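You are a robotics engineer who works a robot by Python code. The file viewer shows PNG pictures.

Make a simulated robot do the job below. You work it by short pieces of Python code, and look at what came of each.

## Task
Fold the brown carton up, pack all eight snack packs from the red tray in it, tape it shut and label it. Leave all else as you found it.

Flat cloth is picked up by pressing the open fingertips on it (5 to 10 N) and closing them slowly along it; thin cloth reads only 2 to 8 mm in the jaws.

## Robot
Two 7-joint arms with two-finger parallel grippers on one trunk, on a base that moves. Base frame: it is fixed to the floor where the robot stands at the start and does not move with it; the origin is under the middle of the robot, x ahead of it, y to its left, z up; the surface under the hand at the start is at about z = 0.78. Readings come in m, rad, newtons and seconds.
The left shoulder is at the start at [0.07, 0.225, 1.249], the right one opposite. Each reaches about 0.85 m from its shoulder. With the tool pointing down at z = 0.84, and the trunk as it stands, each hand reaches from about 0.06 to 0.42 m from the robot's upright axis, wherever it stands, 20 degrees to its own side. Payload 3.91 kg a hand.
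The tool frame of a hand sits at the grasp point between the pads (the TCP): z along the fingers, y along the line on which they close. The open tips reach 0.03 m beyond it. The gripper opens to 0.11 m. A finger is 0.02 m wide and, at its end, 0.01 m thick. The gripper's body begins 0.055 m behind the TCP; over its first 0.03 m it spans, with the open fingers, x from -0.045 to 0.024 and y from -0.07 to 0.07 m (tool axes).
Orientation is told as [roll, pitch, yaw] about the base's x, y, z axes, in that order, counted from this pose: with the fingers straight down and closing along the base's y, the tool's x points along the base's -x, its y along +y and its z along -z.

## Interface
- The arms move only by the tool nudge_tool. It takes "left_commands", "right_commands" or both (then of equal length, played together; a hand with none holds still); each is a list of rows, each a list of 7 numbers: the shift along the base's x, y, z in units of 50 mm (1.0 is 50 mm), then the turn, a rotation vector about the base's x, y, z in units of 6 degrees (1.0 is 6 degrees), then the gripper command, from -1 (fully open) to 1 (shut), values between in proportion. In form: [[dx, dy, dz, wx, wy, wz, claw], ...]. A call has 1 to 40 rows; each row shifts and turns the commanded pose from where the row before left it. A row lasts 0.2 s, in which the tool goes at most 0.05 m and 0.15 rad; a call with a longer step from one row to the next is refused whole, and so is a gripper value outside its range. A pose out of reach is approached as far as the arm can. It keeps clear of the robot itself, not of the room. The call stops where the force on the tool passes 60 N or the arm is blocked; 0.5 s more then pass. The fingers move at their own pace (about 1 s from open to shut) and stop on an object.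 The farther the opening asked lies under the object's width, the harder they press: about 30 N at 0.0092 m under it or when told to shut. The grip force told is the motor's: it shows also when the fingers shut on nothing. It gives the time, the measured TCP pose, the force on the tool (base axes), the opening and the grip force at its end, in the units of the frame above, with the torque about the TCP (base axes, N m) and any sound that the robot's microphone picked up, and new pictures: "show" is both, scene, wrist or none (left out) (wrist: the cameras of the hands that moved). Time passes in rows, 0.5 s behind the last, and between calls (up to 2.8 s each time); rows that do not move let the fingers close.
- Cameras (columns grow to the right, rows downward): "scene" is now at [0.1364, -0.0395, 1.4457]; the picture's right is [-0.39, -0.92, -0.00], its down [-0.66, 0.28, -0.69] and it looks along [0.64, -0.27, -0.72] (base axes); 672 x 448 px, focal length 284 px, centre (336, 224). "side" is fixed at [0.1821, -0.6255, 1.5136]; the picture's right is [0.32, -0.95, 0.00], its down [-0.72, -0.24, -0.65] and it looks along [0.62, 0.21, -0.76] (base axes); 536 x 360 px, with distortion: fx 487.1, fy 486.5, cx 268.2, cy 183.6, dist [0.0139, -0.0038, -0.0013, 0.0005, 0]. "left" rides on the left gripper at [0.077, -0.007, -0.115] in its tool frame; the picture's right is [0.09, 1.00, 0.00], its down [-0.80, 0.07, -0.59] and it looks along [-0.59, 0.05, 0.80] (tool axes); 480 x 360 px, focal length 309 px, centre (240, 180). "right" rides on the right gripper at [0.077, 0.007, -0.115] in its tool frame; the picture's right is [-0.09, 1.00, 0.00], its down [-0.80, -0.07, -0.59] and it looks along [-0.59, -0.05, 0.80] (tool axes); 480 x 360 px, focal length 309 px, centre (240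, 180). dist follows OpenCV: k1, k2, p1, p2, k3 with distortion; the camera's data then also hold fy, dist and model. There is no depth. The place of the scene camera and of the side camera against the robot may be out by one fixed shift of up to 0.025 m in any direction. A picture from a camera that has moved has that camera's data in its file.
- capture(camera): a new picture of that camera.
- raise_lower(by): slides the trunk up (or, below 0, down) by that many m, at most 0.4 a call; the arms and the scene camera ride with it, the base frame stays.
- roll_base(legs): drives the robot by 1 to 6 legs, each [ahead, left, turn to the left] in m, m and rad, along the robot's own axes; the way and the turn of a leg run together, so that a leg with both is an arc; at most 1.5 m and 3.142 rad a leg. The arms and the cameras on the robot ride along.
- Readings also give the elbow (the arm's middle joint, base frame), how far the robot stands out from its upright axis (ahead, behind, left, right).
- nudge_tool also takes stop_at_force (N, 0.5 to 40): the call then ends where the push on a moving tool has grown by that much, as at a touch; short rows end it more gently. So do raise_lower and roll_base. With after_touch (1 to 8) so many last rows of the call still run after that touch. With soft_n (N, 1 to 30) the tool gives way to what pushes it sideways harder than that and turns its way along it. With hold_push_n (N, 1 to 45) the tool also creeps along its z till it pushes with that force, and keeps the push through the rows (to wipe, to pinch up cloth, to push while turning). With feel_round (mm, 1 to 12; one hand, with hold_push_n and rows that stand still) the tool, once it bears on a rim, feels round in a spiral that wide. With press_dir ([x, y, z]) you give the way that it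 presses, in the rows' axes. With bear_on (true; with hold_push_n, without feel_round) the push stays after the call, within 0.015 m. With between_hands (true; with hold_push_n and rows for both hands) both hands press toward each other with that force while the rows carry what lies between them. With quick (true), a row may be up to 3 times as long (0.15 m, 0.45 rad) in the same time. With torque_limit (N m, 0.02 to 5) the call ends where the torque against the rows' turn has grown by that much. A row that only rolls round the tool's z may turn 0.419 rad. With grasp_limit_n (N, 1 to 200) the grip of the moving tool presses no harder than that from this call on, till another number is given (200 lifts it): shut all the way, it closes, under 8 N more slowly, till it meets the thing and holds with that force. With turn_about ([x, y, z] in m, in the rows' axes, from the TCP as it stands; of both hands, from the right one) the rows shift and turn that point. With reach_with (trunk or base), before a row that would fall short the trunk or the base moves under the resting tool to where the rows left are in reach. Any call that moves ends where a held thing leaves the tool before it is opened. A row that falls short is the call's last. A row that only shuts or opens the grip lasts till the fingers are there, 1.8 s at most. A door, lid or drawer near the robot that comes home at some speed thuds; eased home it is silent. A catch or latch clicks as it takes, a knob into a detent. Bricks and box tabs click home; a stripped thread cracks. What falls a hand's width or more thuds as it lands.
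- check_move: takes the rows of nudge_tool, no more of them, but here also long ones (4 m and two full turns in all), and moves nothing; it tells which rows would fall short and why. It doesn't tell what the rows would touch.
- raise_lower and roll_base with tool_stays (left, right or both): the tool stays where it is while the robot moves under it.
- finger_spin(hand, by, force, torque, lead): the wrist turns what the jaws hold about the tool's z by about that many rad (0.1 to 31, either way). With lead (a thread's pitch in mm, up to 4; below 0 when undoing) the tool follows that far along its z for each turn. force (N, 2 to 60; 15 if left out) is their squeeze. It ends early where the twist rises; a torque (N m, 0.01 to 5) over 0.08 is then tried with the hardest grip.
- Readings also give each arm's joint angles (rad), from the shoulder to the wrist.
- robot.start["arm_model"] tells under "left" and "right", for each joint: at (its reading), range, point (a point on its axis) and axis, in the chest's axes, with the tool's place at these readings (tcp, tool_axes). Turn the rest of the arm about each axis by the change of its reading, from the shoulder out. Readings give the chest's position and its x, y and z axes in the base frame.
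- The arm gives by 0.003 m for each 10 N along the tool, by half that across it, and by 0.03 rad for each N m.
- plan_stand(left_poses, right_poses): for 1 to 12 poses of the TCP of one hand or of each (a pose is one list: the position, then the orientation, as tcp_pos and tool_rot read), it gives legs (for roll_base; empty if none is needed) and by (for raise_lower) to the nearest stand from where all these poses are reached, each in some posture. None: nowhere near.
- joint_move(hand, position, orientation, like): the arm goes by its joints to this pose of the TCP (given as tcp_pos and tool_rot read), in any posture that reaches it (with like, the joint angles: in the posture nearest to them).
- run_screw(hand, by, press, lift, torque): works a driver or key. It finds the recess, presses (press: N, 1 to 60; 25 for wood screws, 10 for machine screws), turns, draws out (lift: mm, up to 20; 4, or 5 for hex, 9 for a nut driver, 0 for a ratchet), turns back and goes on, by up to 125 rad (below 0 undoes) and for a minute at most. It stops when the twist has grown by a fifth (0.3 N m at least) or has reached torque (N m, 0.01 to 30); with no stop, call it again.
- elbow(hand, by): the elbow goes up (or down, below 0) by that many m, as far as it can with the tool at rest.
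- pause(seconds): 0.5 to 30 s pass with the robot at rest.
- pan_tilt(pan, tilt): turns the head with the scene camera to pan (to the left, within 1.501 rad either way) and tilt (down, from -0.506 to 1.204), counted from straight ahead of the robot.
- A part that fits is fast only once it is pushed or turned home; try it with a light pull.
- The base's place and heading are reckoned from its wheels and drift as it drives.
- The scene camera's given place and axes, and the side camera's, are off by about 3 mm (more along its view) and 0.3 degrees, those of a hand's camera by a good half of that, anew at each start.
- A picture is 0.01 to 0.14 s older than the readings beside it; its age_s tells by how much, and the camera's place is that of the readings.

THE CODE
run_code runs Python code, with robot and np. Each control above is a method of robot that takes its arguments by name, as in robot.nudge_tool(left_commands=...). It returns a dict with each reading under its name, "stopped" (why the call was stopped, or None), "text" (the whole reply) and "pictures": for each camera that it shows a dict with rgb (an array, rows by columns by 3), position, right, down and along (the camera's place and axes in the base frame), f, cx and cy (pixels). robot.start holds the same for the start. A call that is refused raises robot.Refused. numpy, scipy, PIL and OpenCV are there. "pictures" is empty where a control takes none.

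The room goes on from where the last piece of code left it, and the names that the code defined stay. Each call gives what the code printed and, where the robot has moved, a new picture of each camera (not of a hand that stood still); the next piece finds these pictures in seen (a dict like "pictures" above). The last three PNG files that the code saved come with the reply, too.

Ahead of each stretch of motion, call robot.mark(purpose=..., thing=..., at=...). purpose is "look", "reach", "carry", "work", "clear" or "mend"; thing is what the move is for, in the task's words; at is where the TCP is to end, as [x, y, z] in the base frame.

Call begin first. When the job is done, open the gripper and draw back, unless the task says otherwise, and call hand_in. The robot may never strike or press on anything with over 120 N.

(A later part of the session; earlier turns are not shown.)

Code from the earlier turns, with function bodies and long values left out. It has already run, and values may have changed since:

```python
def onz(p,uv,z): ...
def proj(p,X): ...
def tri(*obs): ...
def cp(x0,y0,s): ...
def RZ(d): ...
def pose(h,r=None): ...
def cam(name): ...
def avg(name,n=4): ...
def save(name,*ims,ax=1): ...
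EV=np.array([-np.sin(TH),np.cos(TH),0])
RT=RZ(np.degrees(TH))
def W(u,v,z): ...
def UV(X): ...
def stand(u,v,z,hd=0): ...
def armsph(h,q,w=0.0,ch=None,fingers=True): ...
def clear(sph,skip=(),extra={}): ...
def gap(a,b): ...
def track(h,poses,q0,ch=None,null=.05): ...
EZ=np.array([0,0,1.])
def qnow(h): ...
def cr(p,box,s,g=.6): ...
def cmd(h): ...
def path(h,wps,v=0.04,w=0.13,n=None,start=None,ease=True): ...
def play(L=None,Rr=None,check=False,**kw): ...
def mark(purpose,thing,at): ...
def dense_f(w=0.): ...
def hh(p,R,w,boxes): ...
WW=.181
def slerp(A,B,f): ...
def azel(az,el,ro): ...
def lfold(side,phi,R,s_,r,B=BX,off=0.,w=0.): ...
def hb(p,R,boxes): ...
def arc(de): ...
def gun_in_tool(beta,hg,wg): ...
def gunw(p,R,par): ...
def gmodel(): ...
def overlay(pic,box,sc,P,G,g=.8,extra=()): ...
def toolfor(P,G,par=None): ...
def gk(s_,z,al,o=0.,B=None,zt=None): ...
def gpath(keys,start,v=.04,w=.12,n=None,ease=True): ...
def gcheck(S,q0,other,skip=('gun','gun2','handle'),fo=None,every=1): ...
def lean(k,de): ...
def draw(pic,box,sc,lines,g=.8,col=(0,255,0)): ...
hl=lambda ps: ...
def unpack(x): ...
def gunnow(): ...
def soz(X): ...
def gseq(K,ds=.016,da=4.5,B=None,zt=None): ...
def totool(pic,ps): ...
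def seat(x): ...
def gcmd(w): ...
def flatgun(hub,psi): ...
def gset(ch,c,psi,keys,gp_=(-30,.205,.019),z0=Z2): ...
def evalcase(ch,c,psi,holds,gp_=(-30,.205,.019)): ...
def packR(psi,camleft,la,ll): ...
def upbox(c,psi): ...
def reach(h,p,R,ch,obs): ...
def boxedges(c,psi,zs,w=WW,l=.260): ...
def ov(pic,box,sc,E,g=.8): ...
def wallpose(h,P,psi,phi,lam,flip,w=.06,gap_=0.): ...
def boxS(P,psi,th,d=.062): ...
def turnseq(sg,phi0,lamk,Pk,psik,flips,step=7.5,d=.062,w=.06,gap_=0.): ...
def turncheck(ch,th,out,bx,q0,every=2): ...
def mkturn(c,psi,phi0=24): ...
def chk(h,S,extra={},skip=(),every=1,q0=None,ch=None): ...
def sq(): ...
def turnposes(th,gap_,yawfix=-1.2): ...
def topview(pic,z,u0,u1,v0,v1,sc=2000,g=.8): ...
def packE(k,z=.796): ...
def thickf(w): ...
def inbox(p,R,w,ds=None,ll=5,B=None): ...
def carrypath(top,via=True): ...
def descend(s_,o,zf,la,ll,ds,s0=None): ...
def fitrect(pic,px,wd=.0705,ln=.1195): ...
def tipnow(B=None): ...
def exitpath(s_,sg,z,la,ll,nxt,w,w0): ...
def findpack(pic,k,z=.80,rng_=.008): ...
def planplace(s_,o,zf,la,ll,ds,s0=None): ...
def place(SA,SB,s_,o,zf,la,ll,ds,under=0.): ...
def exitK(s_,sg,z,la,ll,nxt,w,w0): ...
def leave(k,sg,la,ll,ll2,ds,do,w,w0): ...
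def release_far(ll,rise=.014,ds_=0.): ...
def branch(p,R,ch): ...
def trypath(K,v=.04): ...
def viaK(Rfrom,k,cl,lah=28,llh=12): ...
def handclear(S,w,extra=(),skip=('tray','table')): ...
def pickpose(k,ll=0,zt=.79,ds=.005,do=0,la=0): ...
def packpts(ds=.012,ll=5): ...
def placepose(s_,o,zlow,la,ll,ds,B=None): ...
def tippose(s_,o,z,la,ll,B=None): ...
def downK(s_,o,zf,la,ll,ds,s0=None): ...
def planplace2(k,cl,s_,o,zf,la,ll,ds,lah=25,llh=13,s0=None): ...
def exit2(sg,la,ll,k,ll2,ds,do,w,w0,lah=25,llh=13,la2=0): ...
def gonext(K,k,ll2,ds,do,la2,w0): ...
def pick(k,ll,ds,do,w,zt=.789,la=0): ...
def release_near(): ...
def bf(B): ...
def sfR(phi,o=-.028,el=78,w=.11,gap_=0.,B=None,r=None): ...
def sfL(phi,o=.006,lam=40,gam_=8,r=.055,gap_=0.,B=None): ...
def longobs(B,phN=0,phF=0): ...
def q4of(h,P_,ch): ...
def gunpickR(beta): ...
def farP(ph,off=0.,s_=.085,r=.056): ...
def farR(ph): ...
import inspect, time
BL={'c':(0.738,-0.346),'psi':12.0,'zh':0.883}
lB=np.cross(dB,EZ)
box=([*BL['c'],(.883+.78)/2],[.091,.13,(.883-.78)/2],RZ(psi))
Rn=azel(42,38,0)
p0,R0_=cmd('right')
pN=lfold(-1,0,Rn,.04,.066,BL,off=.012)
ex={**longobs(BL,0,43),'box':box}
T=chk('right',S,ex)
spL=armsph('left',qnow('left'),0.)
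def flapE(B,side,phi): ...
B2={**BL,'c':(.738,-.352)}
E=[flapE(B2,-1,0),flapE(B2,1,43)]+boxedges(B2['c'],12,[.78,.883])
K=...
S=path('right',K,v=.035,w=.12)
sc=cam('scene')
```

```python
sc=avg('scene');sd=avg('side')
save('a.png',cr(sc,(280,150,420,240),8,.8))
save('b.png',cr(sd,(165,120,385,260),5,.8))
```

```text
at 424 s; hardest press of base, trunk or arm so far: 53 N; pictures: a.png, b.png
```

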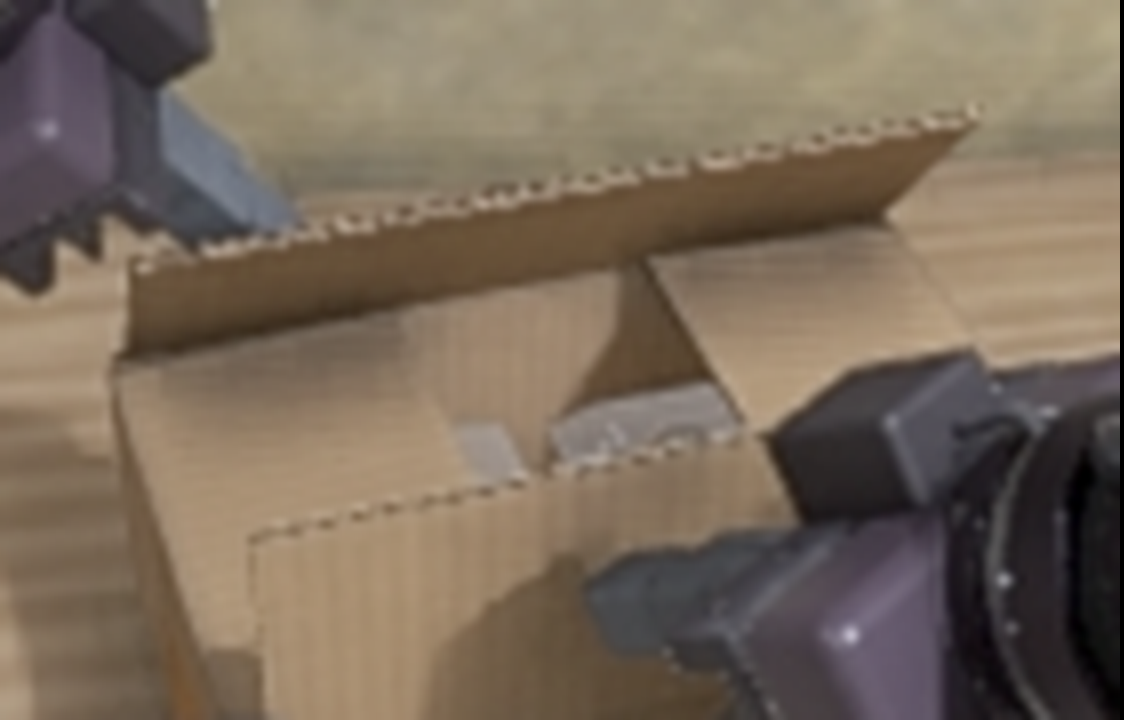

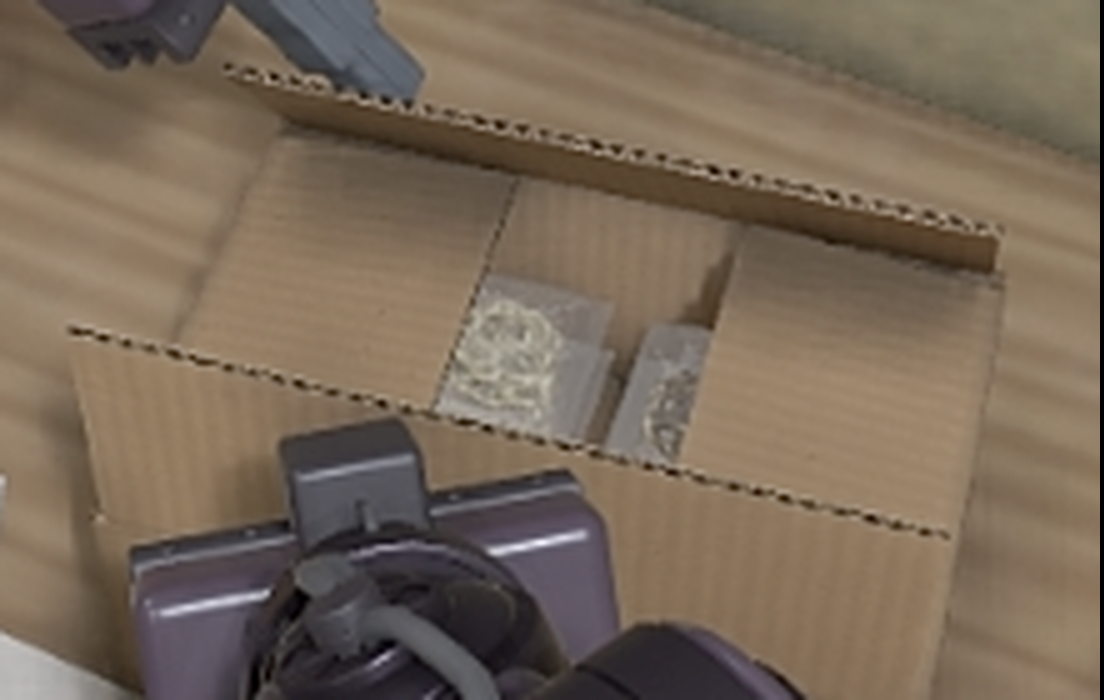

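```python
a=cp(280,150,8);b=cp(165,120,5)
P={}
for k,(x,y) in {'farTipL':((130,265),(224,68)),'farTipR':((980,112),(1002,230)),'farHL':((116,358),(282,124)),'farHR':((888,218),(1000,277)),'nearTipL':((250,542),(68,329))}.items():
    X,e=tri((sc,a(*x)),(sd,b(*y)));P[k]=UV(X);print(k,P[k].round(4),e)
print('nearTipR',UV(onz(sd,b(948,535),P['nearTipL'][2])).round(4),'nearHL',UV(onz(sd,b(97,518),.883)).round(4))
for k,y in(('farHL',(282,124)),('farHR',(1000,277))):print(k,UV(onz(sd,b(*y),.883)).round(4))
for k,y in(('farHL',(116,358)),('farHR',(888,218))):print(k,UV(onz(sc,a(*y),.883)).round(4))
print(UV(pose('left')[0]),UV(cmd('left')[0]),UV(pose('right')[0]),UV(cmd('right')[0]))
```

```text
farTipL [ 0.749 -0.214  0.953] [0.0008, 0.0008]
farTipR [ 0.805 -0.46   0.953] [0.0003, 0.0003]
farHL [ 0.793 -0.202  0.885] [0.0003, 0.0003]
farHR [ 0.851 -0.452  0.881] [0.0003, 0.0003]
nearTipL [ 0.623 -0.246  0.97 ] [0.0012, 0.0012]
nearTipR [ 0.678 -0.492  0.97 ] nearHL [ 0.621 -0.244  0.883]
farHL [ 0.795 -0.201  0.883]
farHR [ 0.85  -0.453  0.883]
farHL [ 0.795 -0.202  0.883]
farHR [ 0.849 -0.452  0.883]
[ 0.782 -0.232  0.949] [ 0.783 -0.234  0.944] [ 0.602 -0.344  0.965] [ 0.602 -0.344  0.965]
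at 424 s; hardest press of base, trunk or arm so far: 53 N; pictures: none, as the robot has not moved
```

```python
BL={'c':(0.736,-0.3425),'psi':12.5,'zh':0.883};BR={'c':(0.736,-0.3475),'psi':12.5,'zh':0.883}
dB=RT@RZ(12.5)@np.array([0,1.,0]);lB=np.cross(dB,EZ)
pL,RL=pose('left');RLc=cmd('left')[1]
for ph in (32,34,36,38):
    for r_ in (.044,.048):
        d=(lfold(1,ph,RL,.08,r_,BL)-pL);print(ph,r_,np.round([d@lB*1e3,d@dB*1e3,d[2]*1e3],1))
d=cmd('left')[0]-pL;print('cmd-meas',np.round([d@lB*1e3,d@dB*1e3,d[2]*1e3],1))
for ph in (35,45,55,65,75,85,90):
    print(ph,UV(lfold(1,ph,RL,.08,.046,BL)).round(4))
for ph in (0,15,30,45,60,75,90):
    print(ph,UV(lfold(-1,ph,Rn,.04,.066,BR)).round(4))
```

```text
32 0.044 [ 6.  -2.8 -1. ]
32 0.048 [ 3.9 -2.8  2.4]
34 0.044 [ 4.6 -2.8 -1.3]
34 0.048 [ 2.4 -2.8  2. ]
36 0.044 [ 3.2 -2.8 -1.7]
36 0.048 [ 0.9 -2.8  1.6]
38 0.044 [ 1.8 -2.8 -2.1]
38 0.048 [-0.6 -2.8  1. ]
cmd-meas [ 0.1 -2.5 -5.9]
35 [ 0.785 -0.234  0.95 ]
45 [ 0.778 -0.235  0.947]
55 [ 0.771 -0.237  0.943]
65 [ 0.765 -0.238  0.937]
75 [ 0.76  -0.239  0.93 ]
85 [ 0.756 -0.24   0.921]
90 [ 0.755 -0.241  0.917]
0 [ 0.61  -0.345  0.965]
15 [ 0.629 -0.341  0.966]
30 [ 0.648 -0.336  0.961]
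45 [ 0.663 -0.333  0.953]
60 [ 0.675 -0.33   0.942]
75 [ 0.684 -0.328  0.928]
90 [ 0.689 -0.327  0.911]
at 424 s; hardest press of base, trunk or arm so far: 53 N; pictures: none, as the robot has not moved
```

```python
def Lp(ph,dl=-.0027,dz=None,r_=.047,B=None):
    dz=-.0071-.0025*(ph-34)/56 if dz is None else dz
    return lfold(1,ph,RLc,.083,r_,B or BL)+dl*lB+dz*EZ
def Rp(ph,off=None,B=None):
    off=-.004*min(ph/30,1) if off is None else off
    return lfold(-1,ph,Rn,.04,.066,B or BR,off=off)
print((Lp(34)-cmd('left')[0])@RT*1e3)
NA=[0,6,13,20,27,34,40,43];FA=[34,37,42,48,55,61,66,68]
SL=[(Lp(f),RLc,1.) for f in FA];SR=[(Rp(n),Rn,1.) for n in NA]
TL=track('left',[x[:2] for x in SL],qnow('left'));TR=track('right',[x[:2] for x in SR],qnow('right'))
for (ql,el),(qr,er) in zip(TL,TR):
    a_,b_=armsph('left',ql),armsph('right',qr);print(ql.round(2),qr.round(2),round(el,4),round(er,4),round(gap(a_,b_),3),clear(a_),clear(b_))
mark('work','long flaps of the carton',SR[-1][0])
r=play(SL+[SL[-1]]*2,SR+[SR[-1]]*2)
sc=cam('scene');sd=cam('side')
E=[flapE(BR,-1,43),flapE(BR,1,68)]+boxedges(BR['c'],12.5,[.78,.883])
save('a.png',ov(sc,(260,130,470,310),4,E),ov(sd,(150,110,400,300),3.4,E))
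```

```text
[-0.125  2.608  0.12 ]
[ 1.48  0.57 -1.35  1.15 -1.13  0.16  0.69] [ 1.94  0.84 -2.06  2.13 -0.41 -0.24  1.89] 0.0 0.0001 0.112 (0.106, 'card') (0.07, 'card')
[ 1.48  0.58 -1.35  1.17 -1.13  0.16  0.7 ] [ 1.94  0.82 -2.06  2.1  -0.41 -0.22  1.89] 0.0 0.0001 0.103 (0.104, 'card') (0.072, 'card')
[ 1.47  0.59 -1.35  1.19 -1.13  0.15  0.7 ] [ 1.93  0.79 -2.05  2.06 -0.41 -0.21  1.89] 0.0 0.0002 0.093 (0.1, 'card') (0.075, 'card')
[ 1.46  0.6  -1.34  1.22 -1.12  0.14  0.72] [ 1.92  0.77 -2.05  2.02 -0.4  -0.2   1.89] 0.0001 0.0002 0.083 (0.095, 'card') (0.079, 'card')
[ 1.45  0.61 -1.34  1.24 -1.12  0.13  0.73] [ 1.9   0.74 -2.05  1.98 -0.39 -0.19  1.89] 0.0001 0.0002 0.076 (0.089, 'card') (0.077, 'card')
[ 1.44  0.62 -1.34  1.27 -1.11  0.12  0.74] [ 1.89  0.72 -2.05  1.95 -0.38 -0.18  1.88] 0.0001 0.0001 0.071 (0.084, 'card') (0.071, 'card')
[ 1.43  0.63 -1.34  1.28 -1.1   0.11  0.74] [ 1.88  0.71 -2.05  1.92 -0.37 -0.17  1.87] 0.0 0.0001 0.069 (0.08, 'card') (0.067, 'card')
[ 1.43  0.63 -1.34  1.29 -1.1   0.11  0.74] [ 1.87  0.7  -2.05  1.91 -0.37 -0.17  1.87] 0.0 0.0 0.068 (0.079, 'card') (0.065, 'card')
t 425.6 stopped None | base [0.0575, -0.2747, -0.31] chest z 1.1483
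  left uvz [ 0.762 -0.233  0.93 ] z [ 0.25 -0.54 -0.8 ] F [9.1 4.8 5. ] T [ 0.11 -0.26  0.08] w 0.0 gf 21.1 q [ 1.42  0.64 -1.34  1.29 -1.09  0.09  0.74]
  right uvz [ 0.661 -0.336  0.95 ] z [ 0.58  0.52 -0.63] F [-8.  -5.9  0.3] T [-0.17  0.17 -0.07] w 0.0 gf 21.2 q [ 1.87  0.7  -2.05  1.91 -0.38 -0.17  1.87]
  dev left [2.7 3.4 3.3] mm 1.3 deg
  dev right [-2.5 -2.8 -1.7] mm 0.8 deg
at 426 s; hardest press of base, trunk or arm so far: 53 N; pictures: scene, right, left, side, a.png
```

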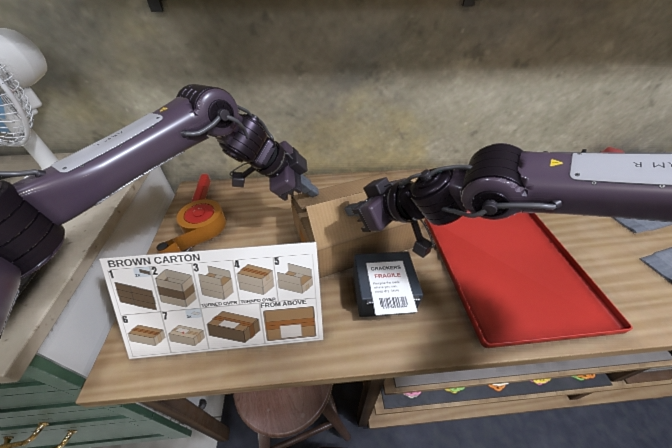

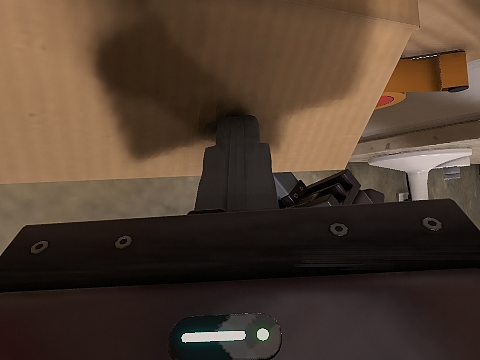

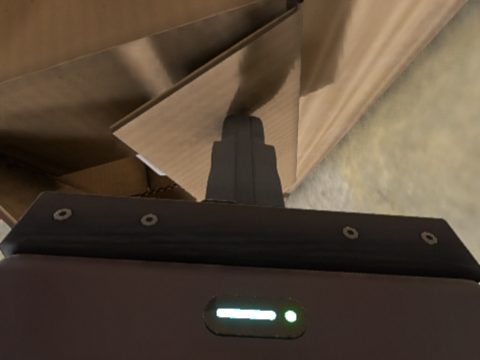

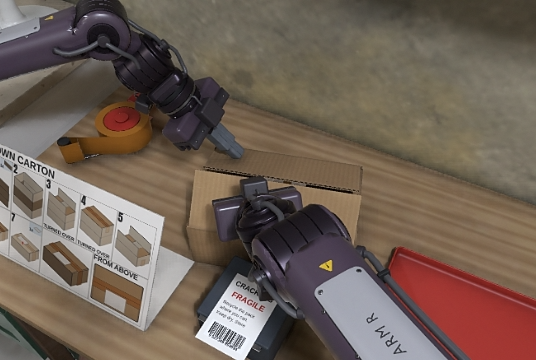

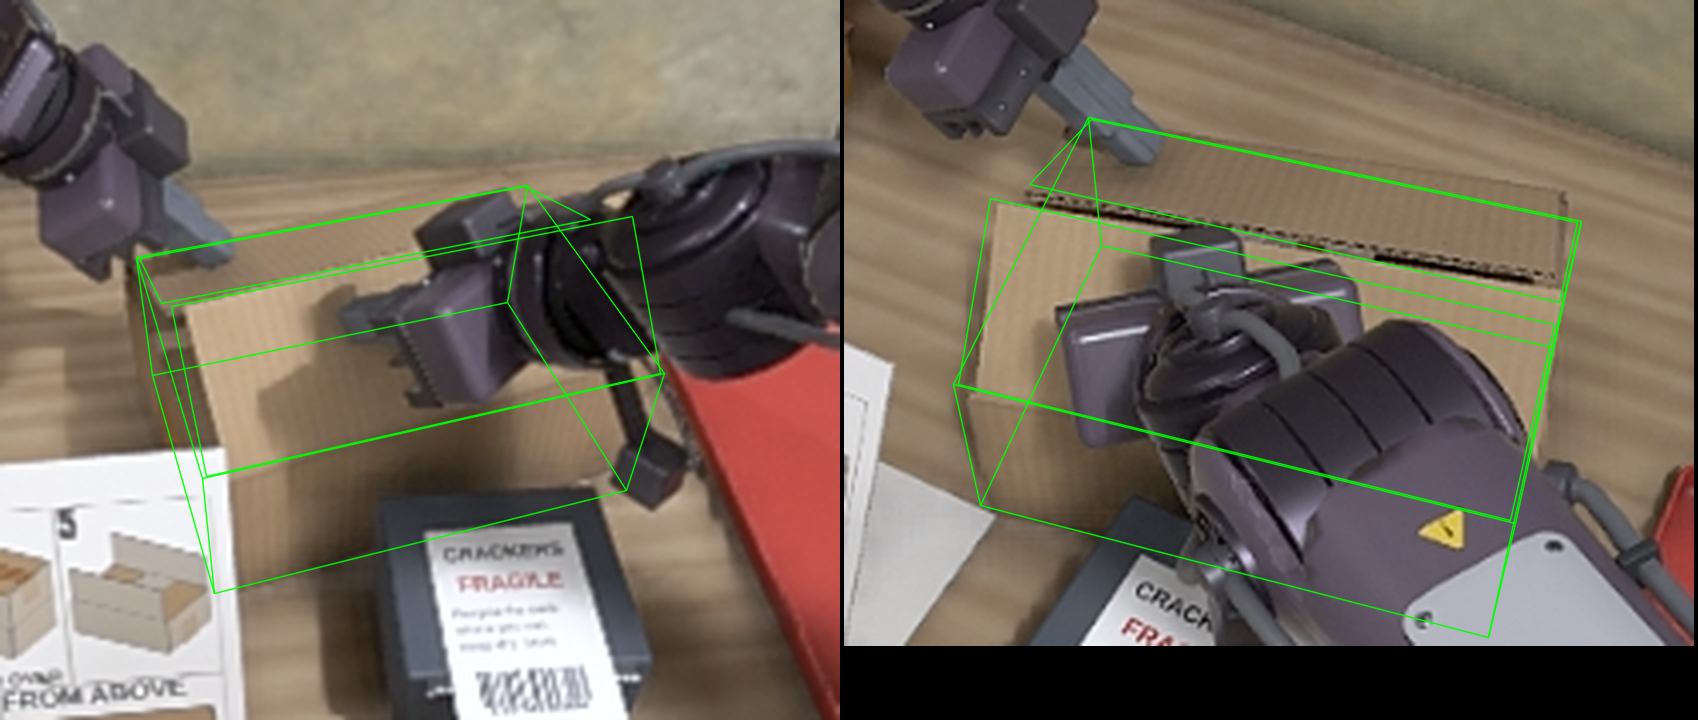

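```python
sc=avg('scene');sd=avg('side')
save('a.png',cr(sc,(280,150,420,290),6,.8))
save('b.png',cr(sd,(150,130,385,290),5,.8))
```

```text
at 426 s; hardest press of base, trunk or arm so far: 53 N; pictures: a.png, b.png
```

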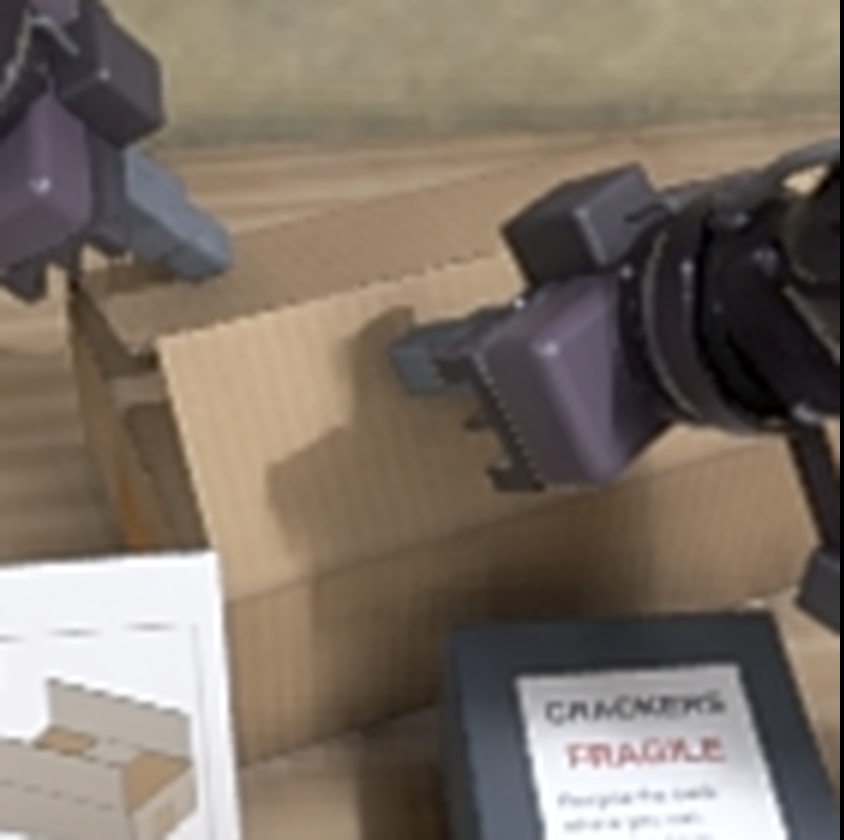

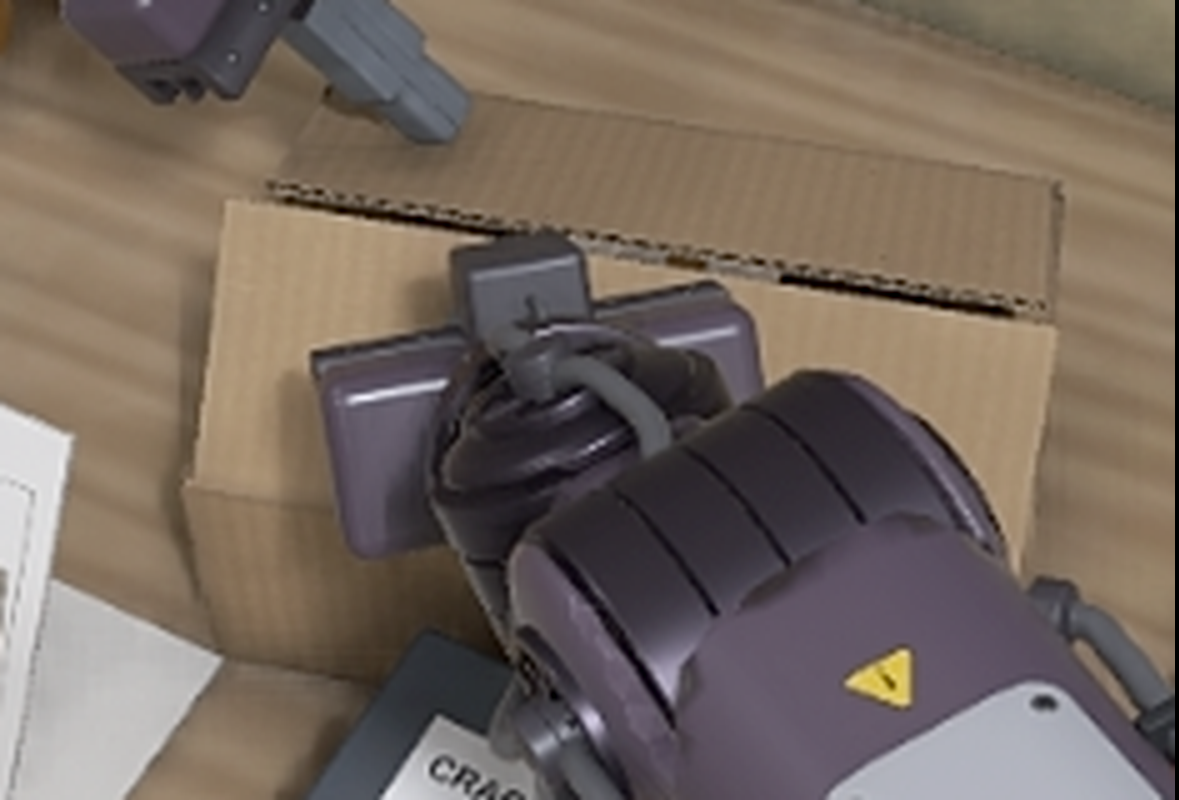

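```python
from scipy.optimize import least_squares
a=cp(280,150,6);b=cp(150,130,5)
def corners(x):
    B={'c':x[:2],'psi':x[2],'zh':.884};N=flapE(B,-1,x[3]);F=flapE(B,1,x[4])
    return {'nHL':N[0],'nTL':N[1],'nTR':N[2],'nHR':N[3],'fHL':F[0],'fTL':F[1],'fTR':F[2],'fHR':F[3]}
ob=[(sd,'nHL',b(192,483)),(sd,'nTL',b(226,199)),(sd,'nTR',b(1055,325)),(sd,'fTL',b(265,184)),(sd,'fTR',b(1046,303)),(sd,'fHR',b(1056,182)),(sd,'fHL',b(330,88)),(sc,'nTL',a(158,338)),(sc,'nHL',a(230,602)),(sc,'fHL',a(76,276))]
f=lambda x:np.concatenate([np.array(proj(p,corners(x)[k]))-uv for p,k,uv in ob])
s=least_squares(f,[.736,-.347,15,43,68]);print(s.x.round(4),s.fun.round(1))
x=s.x
def rel(h,B,side,ph):
    d=RT@RZ(B['psi'])@np.array([0,1.,0]);l=np.cross(d,EZ);a_=np.radians(ph)
    t=-side*np.sin(a_)*l+np.cos(a_)*EZ;n=side*np.cos(a_)*l+np.sin(a_)*EZ
    H=W(*B['c'],B['zh'])+side*l*(WW/2-.001);p,R=pose(h);F=dense_f(0.)@R.T+p-H
    i=np.argmin(F@n);return 'contact r %.4f s %.4f n %.4f'%(F[i]@t,F[i]@d,F[i]@n),F[i]+H
print(rel('left',{'c':(x[0],x[1]+.005),'psi':x[2],'zh':.883},1,x[4]))
print(rel('right',{'c':(x[0],x[1]),'psi':x[2],'zh':.883},-1,x[3]))
```

```text
[ 0.742 -0.346 18.193 46.164 69.342] [-0.9  0.2 -0.7  1.3  1.6  0.1 -0.3  0.9  2.  -0.5  0.5 -0.5  0.9 -1.3 -1.6  1.7 -1.7 -0.6 -0.7  0.4]
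('contact r 0.0439 s 0.0886 n -0.0009', array([ 0.703, -0.376,  0.898]))
('contact r 0.0542 s 0.0321 n 0.0042', array([ 0.61 , -0.451,  0.924]))
at 426 s; hardest press of base, trunk or arm so far: 53 N; pictures: none, as the robot has not moved
```

```python
BR={'c':(x[0],x[1]),'psi':x[2],'zh':.883};BL={'c':(x[0],x[1]+.005),'psi':x[2],'zh':.883}
dB=RT@RZ(x[2])@np.array([0,1.,0]);lB=np.cross(dB,EZ)
def flapF(B,side,ph):
    d=RT@RZ(B['psi'])@np.array([0,1.,0]);l=np.cross(d,EZ);a_=np.radians(ph)
    t=-side*np.sin(a_)*l+np.cos(a_)*EZ;n=side*np.cos(a_)*l+np.sin(a_)*EZ
    return W(*B['c'],B['zh'])+side*l*(WW/2-.001),np.c_[t,d,n]
def roll(p,R,B,side,phs,nend=None):
    F=dense_f(0.)@R.T;out=[];p=p.copy()
    fine=np.linspace(phs[0],phs[-1],60);P=[p.copy()]
    for a_,b_ in zip(fine,fine[1:]):
        H,M=flapF(B,side,a_);i=np.argmin(F@M[:,2]);c=M.T@(p+F[i]-H)
        H,M=flapF(B,side,b_);p=H+M@c-F[i];P.append(p.copy())
    P=np.array(P);return [np.array([np.interp(f,fine,P[:,k]) for k in range(3)]) for f in phs]
NA=[x[3],50,57,65,73,81,87,90];FA=[x[4],72,77,82,86,89,90,90]
PL=roll(pose('left')[0],RLc,BL,1,FA);PR=roll(pose('right')[0],Rn,BR,-1,NA)
for h,P_,R_ in(('left',PL,RLc),('right',PR,Rn)): print(h,UV(P_[-1]),'tip z',(P_[-1]+dense_f(0.)@R_.T)[:,2].min())
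dL0=pose('left')[0]-cmd('left')[0];dR0=pose('right')[0]-cmd('right')[0]
dL1=RT@np.array([-.0015,.002,.0065]);dR1=RT@np.array([0,0,.004])
fr=[0,.5,.8,.9,1,1,1,1]
SL=[(p-(dL0+(dL1-dL0)*f),RLc,1.) for p,f in zip(PL,fr)][1:];SR=[(p-(dR0+(dR1-dR0)*f),Rn,1.) for p,f in zip(PR,fr)][1:]
for u_,v_ in zip(SL,SR): print(UV(u_[0]).round(4),UV(v_[0]).round(4))
TL=track('left',[x_[:2] for x_ in SL],qnow('left'));TR=track('right',[x_[:2] for x_ in SR],qnow('right'))
for (ql,el),(qr,er) in zip(TL,TR):
    a_,b_=armsph('left',ql),armsph('right',qr);print(round(el,4),round(er,4),round(gap(a_,b_),3),clear(a_),clear(b_))
```

```text
left [ 0.76  -0.234  0.914] tip z 0.8818801607656382
right [ 0.679 -0.33   0.913] tip z 0.8871343546577786
[ 0.761 -0.236  0.923] [ 0.665 -0.333  0.946]
[ 0.762 -0.236  0.918] [ 0.669 -0.333  0.94 ]
[ 0.761 -0.236  0.914] [ 0.672 -0.332  0.933]
[ 0.762 -0.236  0.911] [ 0.675 -0.331  0.925]
[ 0.762 -0.236  0.908] [ 0.677 -0.33   0.918]
[ 0.762 -0.236  0.908] [ 0.678 -0.33   0.912]
[ 0.762 -0.236  0.908] [ 0.679 -0.33   0.909]
0.0001 0.0001 0.07 (0.079, 'card') (0.063, 'card')
0.0 0.0001 0.071 (0.079, 'card') (0.059, 'card')
0.0 0.0001 0.073 (0.078, 'card') (0.056, 'card')
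0.0 0.0001 0.075 (0.078, 'card') (0.049, 'disp')
0.0 0.0001 0.077 (0.077, 'card') (0.041, 'disp')
0.0 0.0001 0.074 (0.077, 'card') (0.036, 'disp')
0.0 0.0 0.073 (0.077, 'card') (0.033, 'disp')
at 426 s; hardest press of base, trunk or arm so far: 53 N; pictures: none, as the robot has not moved
```

```python
SR[-1]=(SR[-1][0]-.002*EZ,Rn,1.)
mark('work','long flaps of the carton',SR[-1][0])
r=play(SL+[SL[-1]]*2,SR+[SR[-1]]*2)
for h in('left','right'):
    p,R=pose(h);print(h,'tip z',(p+dense_f(0.)@R.T)[:,2].min())
sc=avg('scene',2);sd=avg('side',2)
E=[flapE(BR,-1,90),flapE(BR,1,90)]+boxedges(BR['c'],BR['psi'],[.78,.883])
save('a.png',ov(sc,(260,130,470,310),4,E),ov(sd,(150,110,400,300),3.4,E))
```

```text
t 427.5 stopped None | base [0.0576, -0.2747, -0.31] chest z 1.1495
  left uvz [ 0.761 -0.234  0.915] z [ 0.24 -0.55 -0.8 ] F [-0.8  4.1 10.9] T [0.01 0.02 0.  ] w 0.0 gf 22.1 q [ 1.4   0.63 -1.34  1.27 -1.07  0.1   0.71]
  right uvz [ 0.679 -0.329  0.911] z [ 0.59  0.53 -0.61] F [0.3 0.4 6.2] T [ 0.05 -0.05  0.03] w 0.0 gf 21.3 q [ 1.77  0.64 -2.09  1.8  -0.26 -0.18  1.79]
  dev left [-0.4  2.1  7.5] mm 0.7 deg
  dev right [0.6 0.6 3.5] mm 0.8 deg
left tip z 0.8828837324095034
right tip z 0.8848118735131133
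at 428 s; hardest press of base, trunk or arm so far: 53 N; pictures: scene, right, left, side, a.png
```

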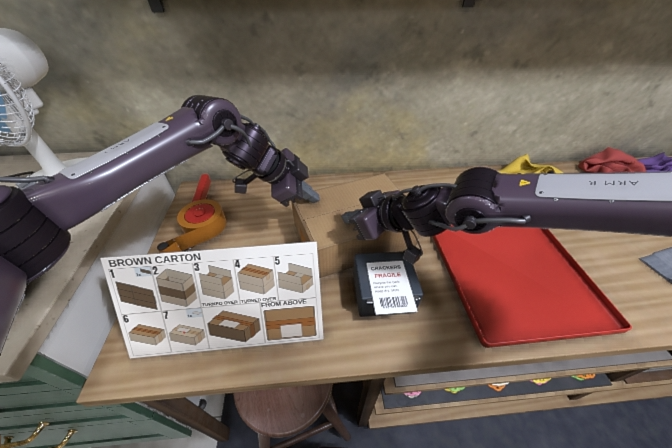

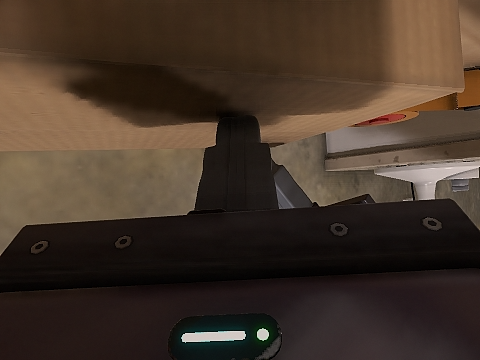

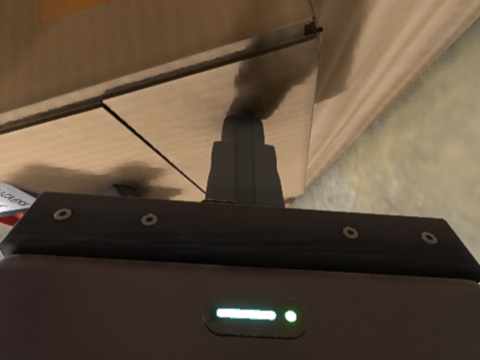

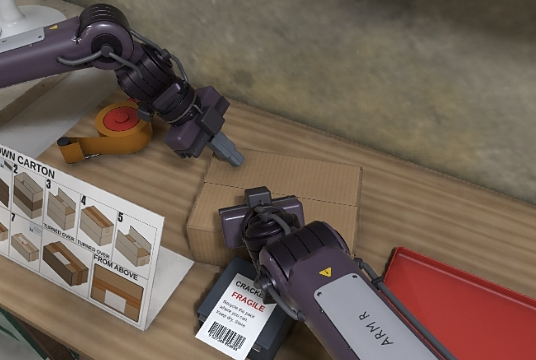

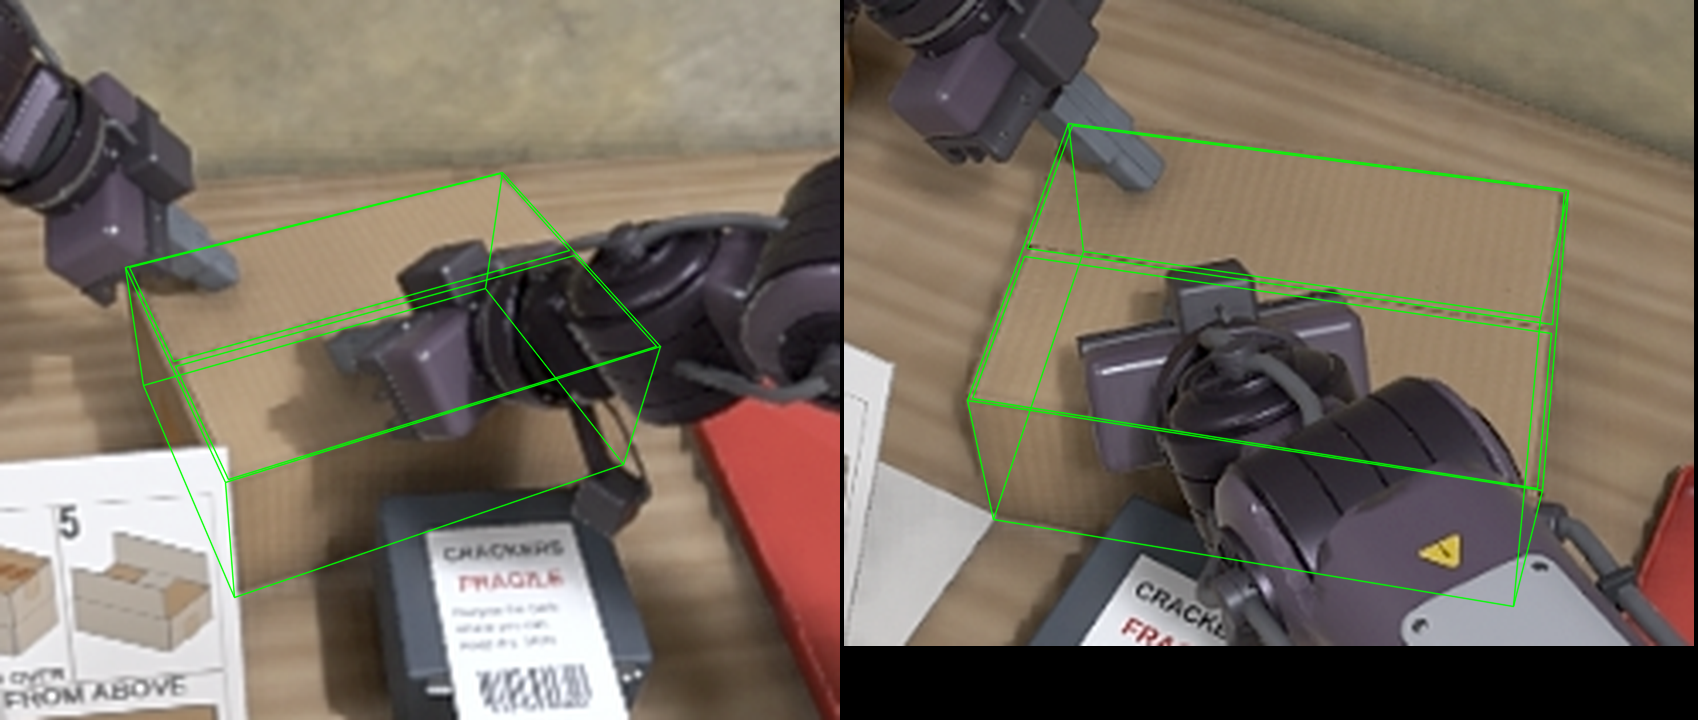

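```python
t0=time.time()
holds=[(az,el,0,s_,0) for az,el in((25,30),(32,30),(32,36),(40,32)) for s_ in(.04,.06)]
for c_,psi_ in (((.775,-.315),0),((.785,-.315),0),((.775,-.325),4),((.77,-.33),0),((.79,-.32),4),((.79,-.325),8)):
    for st in ((.107,-.26,1.15,-7.4),(.11,-.265,1.16,-16),(.11,-.28,1.18,-16)):
        ch=stand(*st)
        res=[]
        for s_ in(.04,.06):
            res.append(evalcase(ch,c_,psi_,[h for h in holds if h[3]==s_],gp_=(-29,.212,.019)))
        print(c_,psi_,st,[(r_[0][0][:5],r_[1]) if r_ and r_[0] else r_ for r_ in res])
print(time.time()-t0)
```

```text
(0.775, -0.315) 0 (0.107, -0.26, 1.15, -7.4) [None, None]
(0.775, -0.315) 0 (0.11, -0.265, 1.16, -16) [((0.027, 25, 30, 0, 0.04), 0.034), ((0.043, 25, 30, 0, 0.06), 0.034)]
(0.775, -0.315) 0 (0.11, -0.28, 1.18, -16) [((0.027, 25, 30, 0, 0.04), 0.034), ((0.043, 25, 30, 0, 0.06), 0.034)]
(0.785, -0.315) 0 (0.107, -0.26, 1.15, -7.4) [None, None]
(0.785, -0.315) 0 (0.11, -0.265, 1.16, -16) [((0.027, 25, 30, 0, 0.04), 0.034), ((0.043, 25, 30, 0, 0.06), 0.034)]
(0.785, -0.315) 0 (0.11, -0.28, 1.18, -16) [((0.027, 25, 30, 0, 0.04), 0.034), ((0.043, 25, 30, 0, 0.06), 0.034)]
(0.775, -0.325) 4 (0.107, -0.26, 1.15, -7.4) [None, None]
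(0.775, -0.325) 4 (0.11, -0.265, 1.16, -16) [((0.027, 25, 30, 0, 0.04), 0.034), ((0.043, 25, 30, 0, 0.06), 0.034)]
(0.775, -0.325) 4 (0.11, -0.28, 1.18, -16) [((0.027, 25, 30, 0, 0.04), 0.034), ((0.043, 25, 30, 0, 0.06), 0.034)]
(0.77, -0.33) 0 (0.107, -0.26, 1.15, -7.4) [None, None]
(0.77, -0.33) 0 (0.11, -0.265, 1.16, -16) [((0.027, 25, 30, 0, 0.04), 0.034), ((0.043, 25, 30, 0, 0.06), 0.034)]
(0.77, -0.33) 0 (0.11, -0.28, 1.18, -16) [((0.027, 25, 30, 0, 0.04), 0.034), ((0.043, 25, 30, 0, 0.06), 0.034)]
(0.79, -0.32) 4 (0.107, -0.26, 1.15, -7.4) [None, None]
(0.79, -0.32) 4 (0.11, -0.265, 1.16, -16) [((0.027, 25, 30, 0, 0.04), 0.034), ((0.043, 25, 30, 0, 0.06), 0.034)]
(0.79, -0.32) 4 (0.11, -0.28, 1.18, -16) [((0.027, 25, 30, 0, 0.04), 0.034), ((0.043, 25, 30, 0, 0.06), 0.034)]
(0.79, -0.325) 8 (0.107, -0.26, 1.15, -7.4) [None, None]
(0.79, -0.325) 8 (0.11, -0.265, 1.16, -16) [((0.027, 25, 30, 0, 0.04), 0.033), ((0.043, 25, 30, 0, 0.06), 0.033)]
(0.79, -0.325) 8 (0.11, -0.28, 1.18, -16) [((0.027, 25, 30, 0, 0.04), 0.033), ((0.043, 25, 30, 0, 0.06), 0.033)]
3.938514232635498
at 428 s; hardest press of base, trunk or arm so far: 53 N; pictures: none, as the robot has not moved
```

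```python
def lowpt(R,w=0.):
    F=dense_f(w)@R.T;return F[F[:,2]<F[:,2].min()+.0008].mean(0)
c0=np.array(BR['c']);psi0=BR['psi'];c1=np.array([.782,-.317]);psi1=-1.5
def bmove(X,f):
    g=f+.25*f*(1-f)
    c=np.array([c0[0]+g*(c1[0]-c0[0]),c0[1]+f*(c1[1]-c0[1])]);return W(*c,0)+RZ(f*(psi1-psi0))@(X-W(*c0,0))
pl,Rl=cmd('left');pr,Rr_=cmd('right')
tl=pl+lowpt(Rl)-.0015*EZ+.002*EV;tr_=pr+lowpt(Rr_)-.004*EZ
fs=[0,.05,.15,.28,.42,.56,.70,.83,.94,1.]
SL=[];SR=[]
for f in fs:
    R=azel(42-15*f,38-7*f**2,0)
    SL.append((bmove(tl,f)-lowpt(Rl),Rl,1.));SR.append((bmove(tr_,f)-lowpt(R),R,1.))
TL=track('left',[x_[:2] for x_ in SL],qnow('left'));TR=track('right',[x_[:2] for x_ in SR],qnow('right'))
for f,u_,v_,(ql,el),(qr,er) in zip(fs,SL,SR,TL,TR):
    bx=([*(c0+f*(c1-c0)),.8325],[.091,.13,.0525],RZ(psi0+f*(psi1-psi0)))
    a_,b_=armsph('left',ql),armsph('right',qr);print(UV(u_[0]),UV(v_[0]),ql.round(2),qr.round(2),round(el+er,4),round(gap(a_,b_),3),clear(a_),clear(b_),hb(v_[0],v_[1],{'box':bx}))
play(SL,SR,check=True);
```

```text
[ 0.762 -0.234  0.906] [ 0.679 -0.33   0.903] [ 1.39  0.62 -1.35  1.27 -1.07  0.1   0.72] [ 1.76  0.64 -2.1   1.81 -0.26 -0.19  1.79] 0.0001 0.073 (0.077, 'card') (0.027, 'disp') (0.033, 'box')
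[ 0.766 -0.233  0.906] [ 0.681 -0.327  0.903] [ 1.39  0.62 -1.35  1.25 -1.07  0.11  0.7 ] [ 1.76  0.63 -2.09  1.8  -0.26 -0.2   1.81] 0.0002 0.073 (0.081, 'card') (0.027, 'disp') (0.033, 'box')
[ 0.774 -0.231  0.906] [ 0.687 -0.323  0.903] [ 1.4   0.6  -1.36  1.2  -1.07  0.12  0.68] [ 1.75  0.6  -2.08  1.79 -0.27 -0.23  1.84] 0.0005 0.072 (0.089, 'card') (0.026, 'disp') (0.033, 'box')
[ 0.785 -0.228  0.906] [ 0.694 -0.316  0.903] [ 1.42  0.57 -1.37  1.13 -1.07  0.15  0.65] [ 1.74  0.57 -2.07  1.77 -0.28 -0.26  1.87] 0.0 0.071 (0.094, 'table') (0.025, 'disp') (0.033, 'box')
[ 0.795 -0.225  0.906] [ 0.701 -0.31   0.903] [ 1.43  0.54 -1.38  1.06 -1.07  0.17  0.62] [ 1.73  0.54 -2.06  1.75 -0.28 -0.3   1.9 ] 0.0 0.07 (0.094, 'table') (0.023, 'disp') (0.032, 'box')
[ 0.806 -0.223  0.906] [ 0.707 -0.303  0.903] [ 1.45  0.51 -1.4   0.99 -1.08  0.2   0.59] [ 1.71  0.51 -2.05  1.73 -0.28 -0.35  1.92] 0.0 0.07 (0.094, 'table') (0.02, 'disp') (0.031, 'box')
[ 0.816 -0.221  0.906] [ 0.713 -0.297  0.902] [ 1.46  0.47 -1.41  0.91 -1.08  0.23  0.55] [ 1.7   0.48 -2.04  1.71 -0.27 -0.4   1.94] 0.0 0.07 (0.094, 'table') (0.017, 'disp') (0.029, 'box')
[ 0.824 -0.219  0.906] [ 0.719 -0.291  0.902] [ 1.47  0.44 -1.43  0.83 -1.08  0.26  0.52] [ 1.68  0.46 -2.03  1.69 -0.26 -0.45  1.96] 0.0 0.071 (0.094, 'table') (0.013, 'disp') (0.027, 'box')
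[ 0.832 -0.217  0.906] [ 0.723 -0.286  0.901] [ 1.49  0.41 -1.45  0.76 -1.09  0.29  0.5 ] [ 1.66  0.44 -2.03  1.68 -0.24 -0.49  1.97] 0.0003 0.07 (0.094, 'table') (0.009, 'disp') (0.025, 'box')
[ 0.835 -0.217  0.906] [ 0.725 -0.283  0.901] [ 1.49  0.39 -1.46  0.73 -1.09  0.31  0.49] [ 1.66  0.43 -2.03  1.67 -0.23 -0.51  1.97] 0.0004 0.069 (0.094, 'table') (0.007, 'disp') (0.024, 'box')
every row is in reach
at 428 s; hardest press of base, trunk or arm so far: 53 N; pictures: scene, side
```

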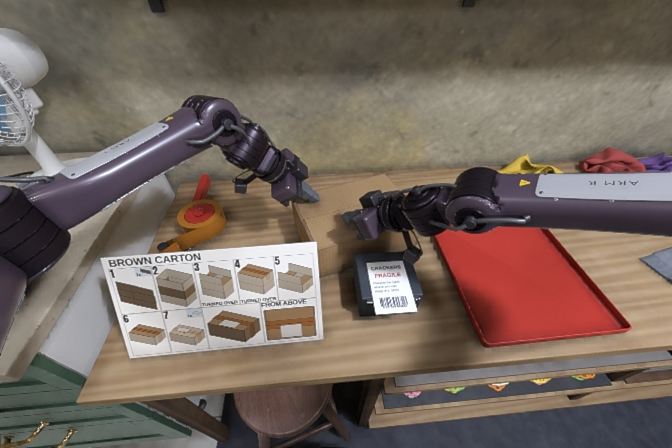

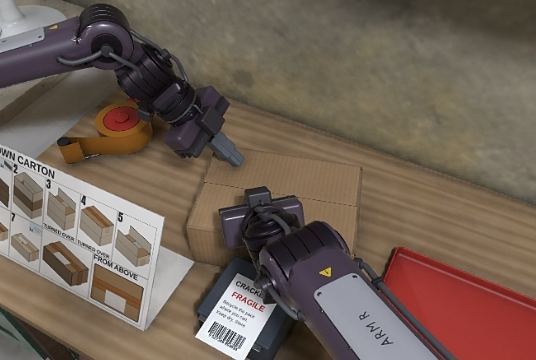

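```python
SL=[];SR=[]
for f in fs:
    R=azel(42-15*f,38-1*f**2,0)
    SL.append((bmove(tl,f)-lowpt(Rl),Rl,1.));SR.append((bmove(tr_,f)-lowpt(R),R,1.))
TR=track('right',[x_[:2] for x_ in SR],qnow('right'))
print([clear(armsph('right',q))[0] for q,e in TR])
mark('carry','brown carton',SR[-1][0])
r=play(SL+[SL[-1]]*2,SR+[SR[-1]]*2)
sc=avg('scene',3);sd=avg('side',3)
BR={'c':tuple(c1),'psi':psi1,'zh':.883}
E=[flapE(BR,-1,90),flapE(BR,1,90)]+boxedges(BR['c'],BR['psi'],[.78,.883])
save('a.png',ov(sc,(260,130,470,310),4,E),ov(sd,(150,90,400,280),3.4,E))
```

```text
[0.027, 0.027, 0.027, 0.027, 0.026, 0.026, 0.025, 0.025, 0.024, 0.024]
t 430.0 stopped None | base [0.0575, -0.2747, -0.31] chest z 1.1498
  left uvz [ 0.83  -0.218  0.914] z [ 0.22 -0.56 -0.8 ] F [-9.6 -0.8 13. ] T [-0.12  0.26 -0.11] w 0.0 gf 21.2 q [ 1.49  0.39 -1.45  0.71 -1.1   0.33  0.47]
  right uvz [ 0.727 -0.282  0.91 ] z [ 0.72  0.37 -0.59] F [ 0.2 -0.5 10.5] T [ 0.06 -0.15  0.02] w 0.0 gf 20.9 q [ 1.69  0.38 -1.99  1.61 -0.39 -0.43  2.05]
  dev left [-5.1 -1.8  8.3] mm 0.9 deg
  dev right [-0.3  0.3  6.9] mm 1.1 deg
at 430 s; hardest press of base, trunk or arm so far: 53 N; pictures: scene, right, left, side, a.png
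```

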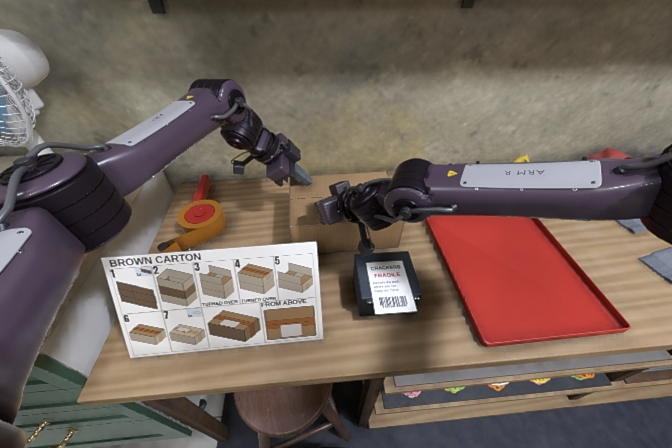

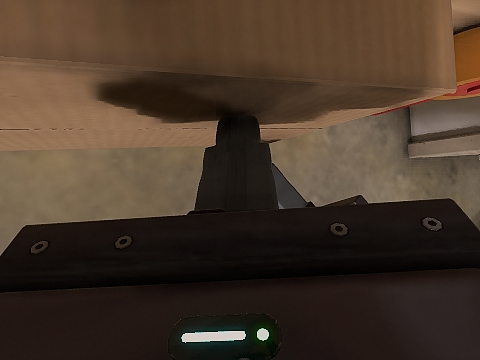

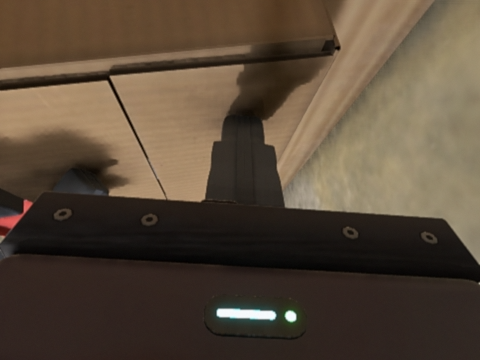

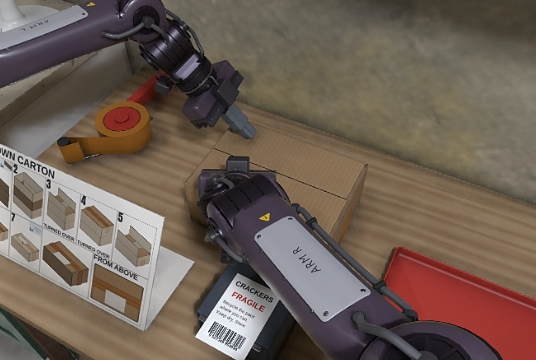

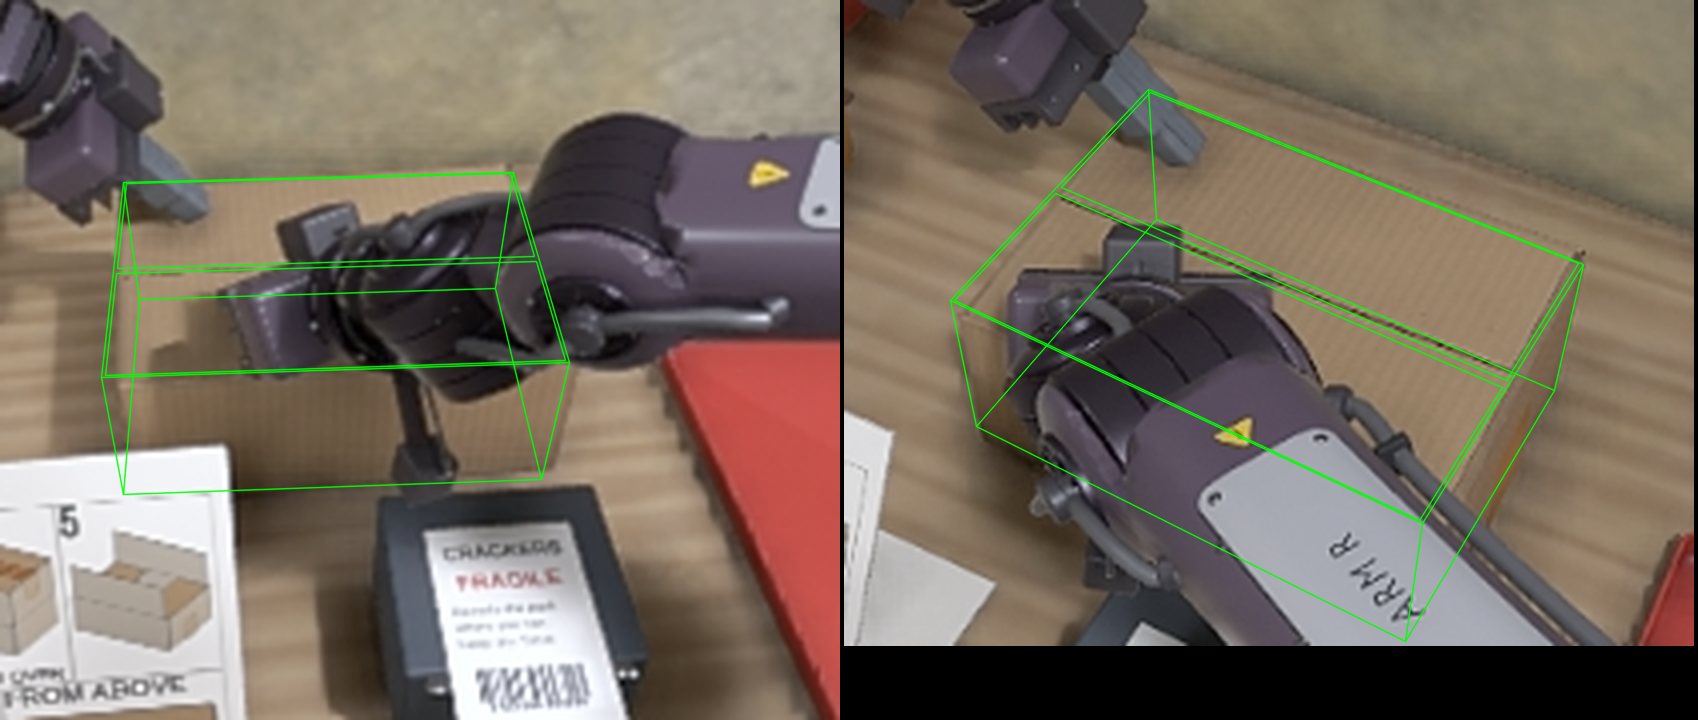

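```python
save('a.png',cr(sc,(275,155,420,265),7,.8))
save('b.png',cr(sd,(170,105,385,260),5,.8))
```

```text
at 430 s; hardest press of base, trunk or arm so far: 53 N; pictures: a.png, b.png
```

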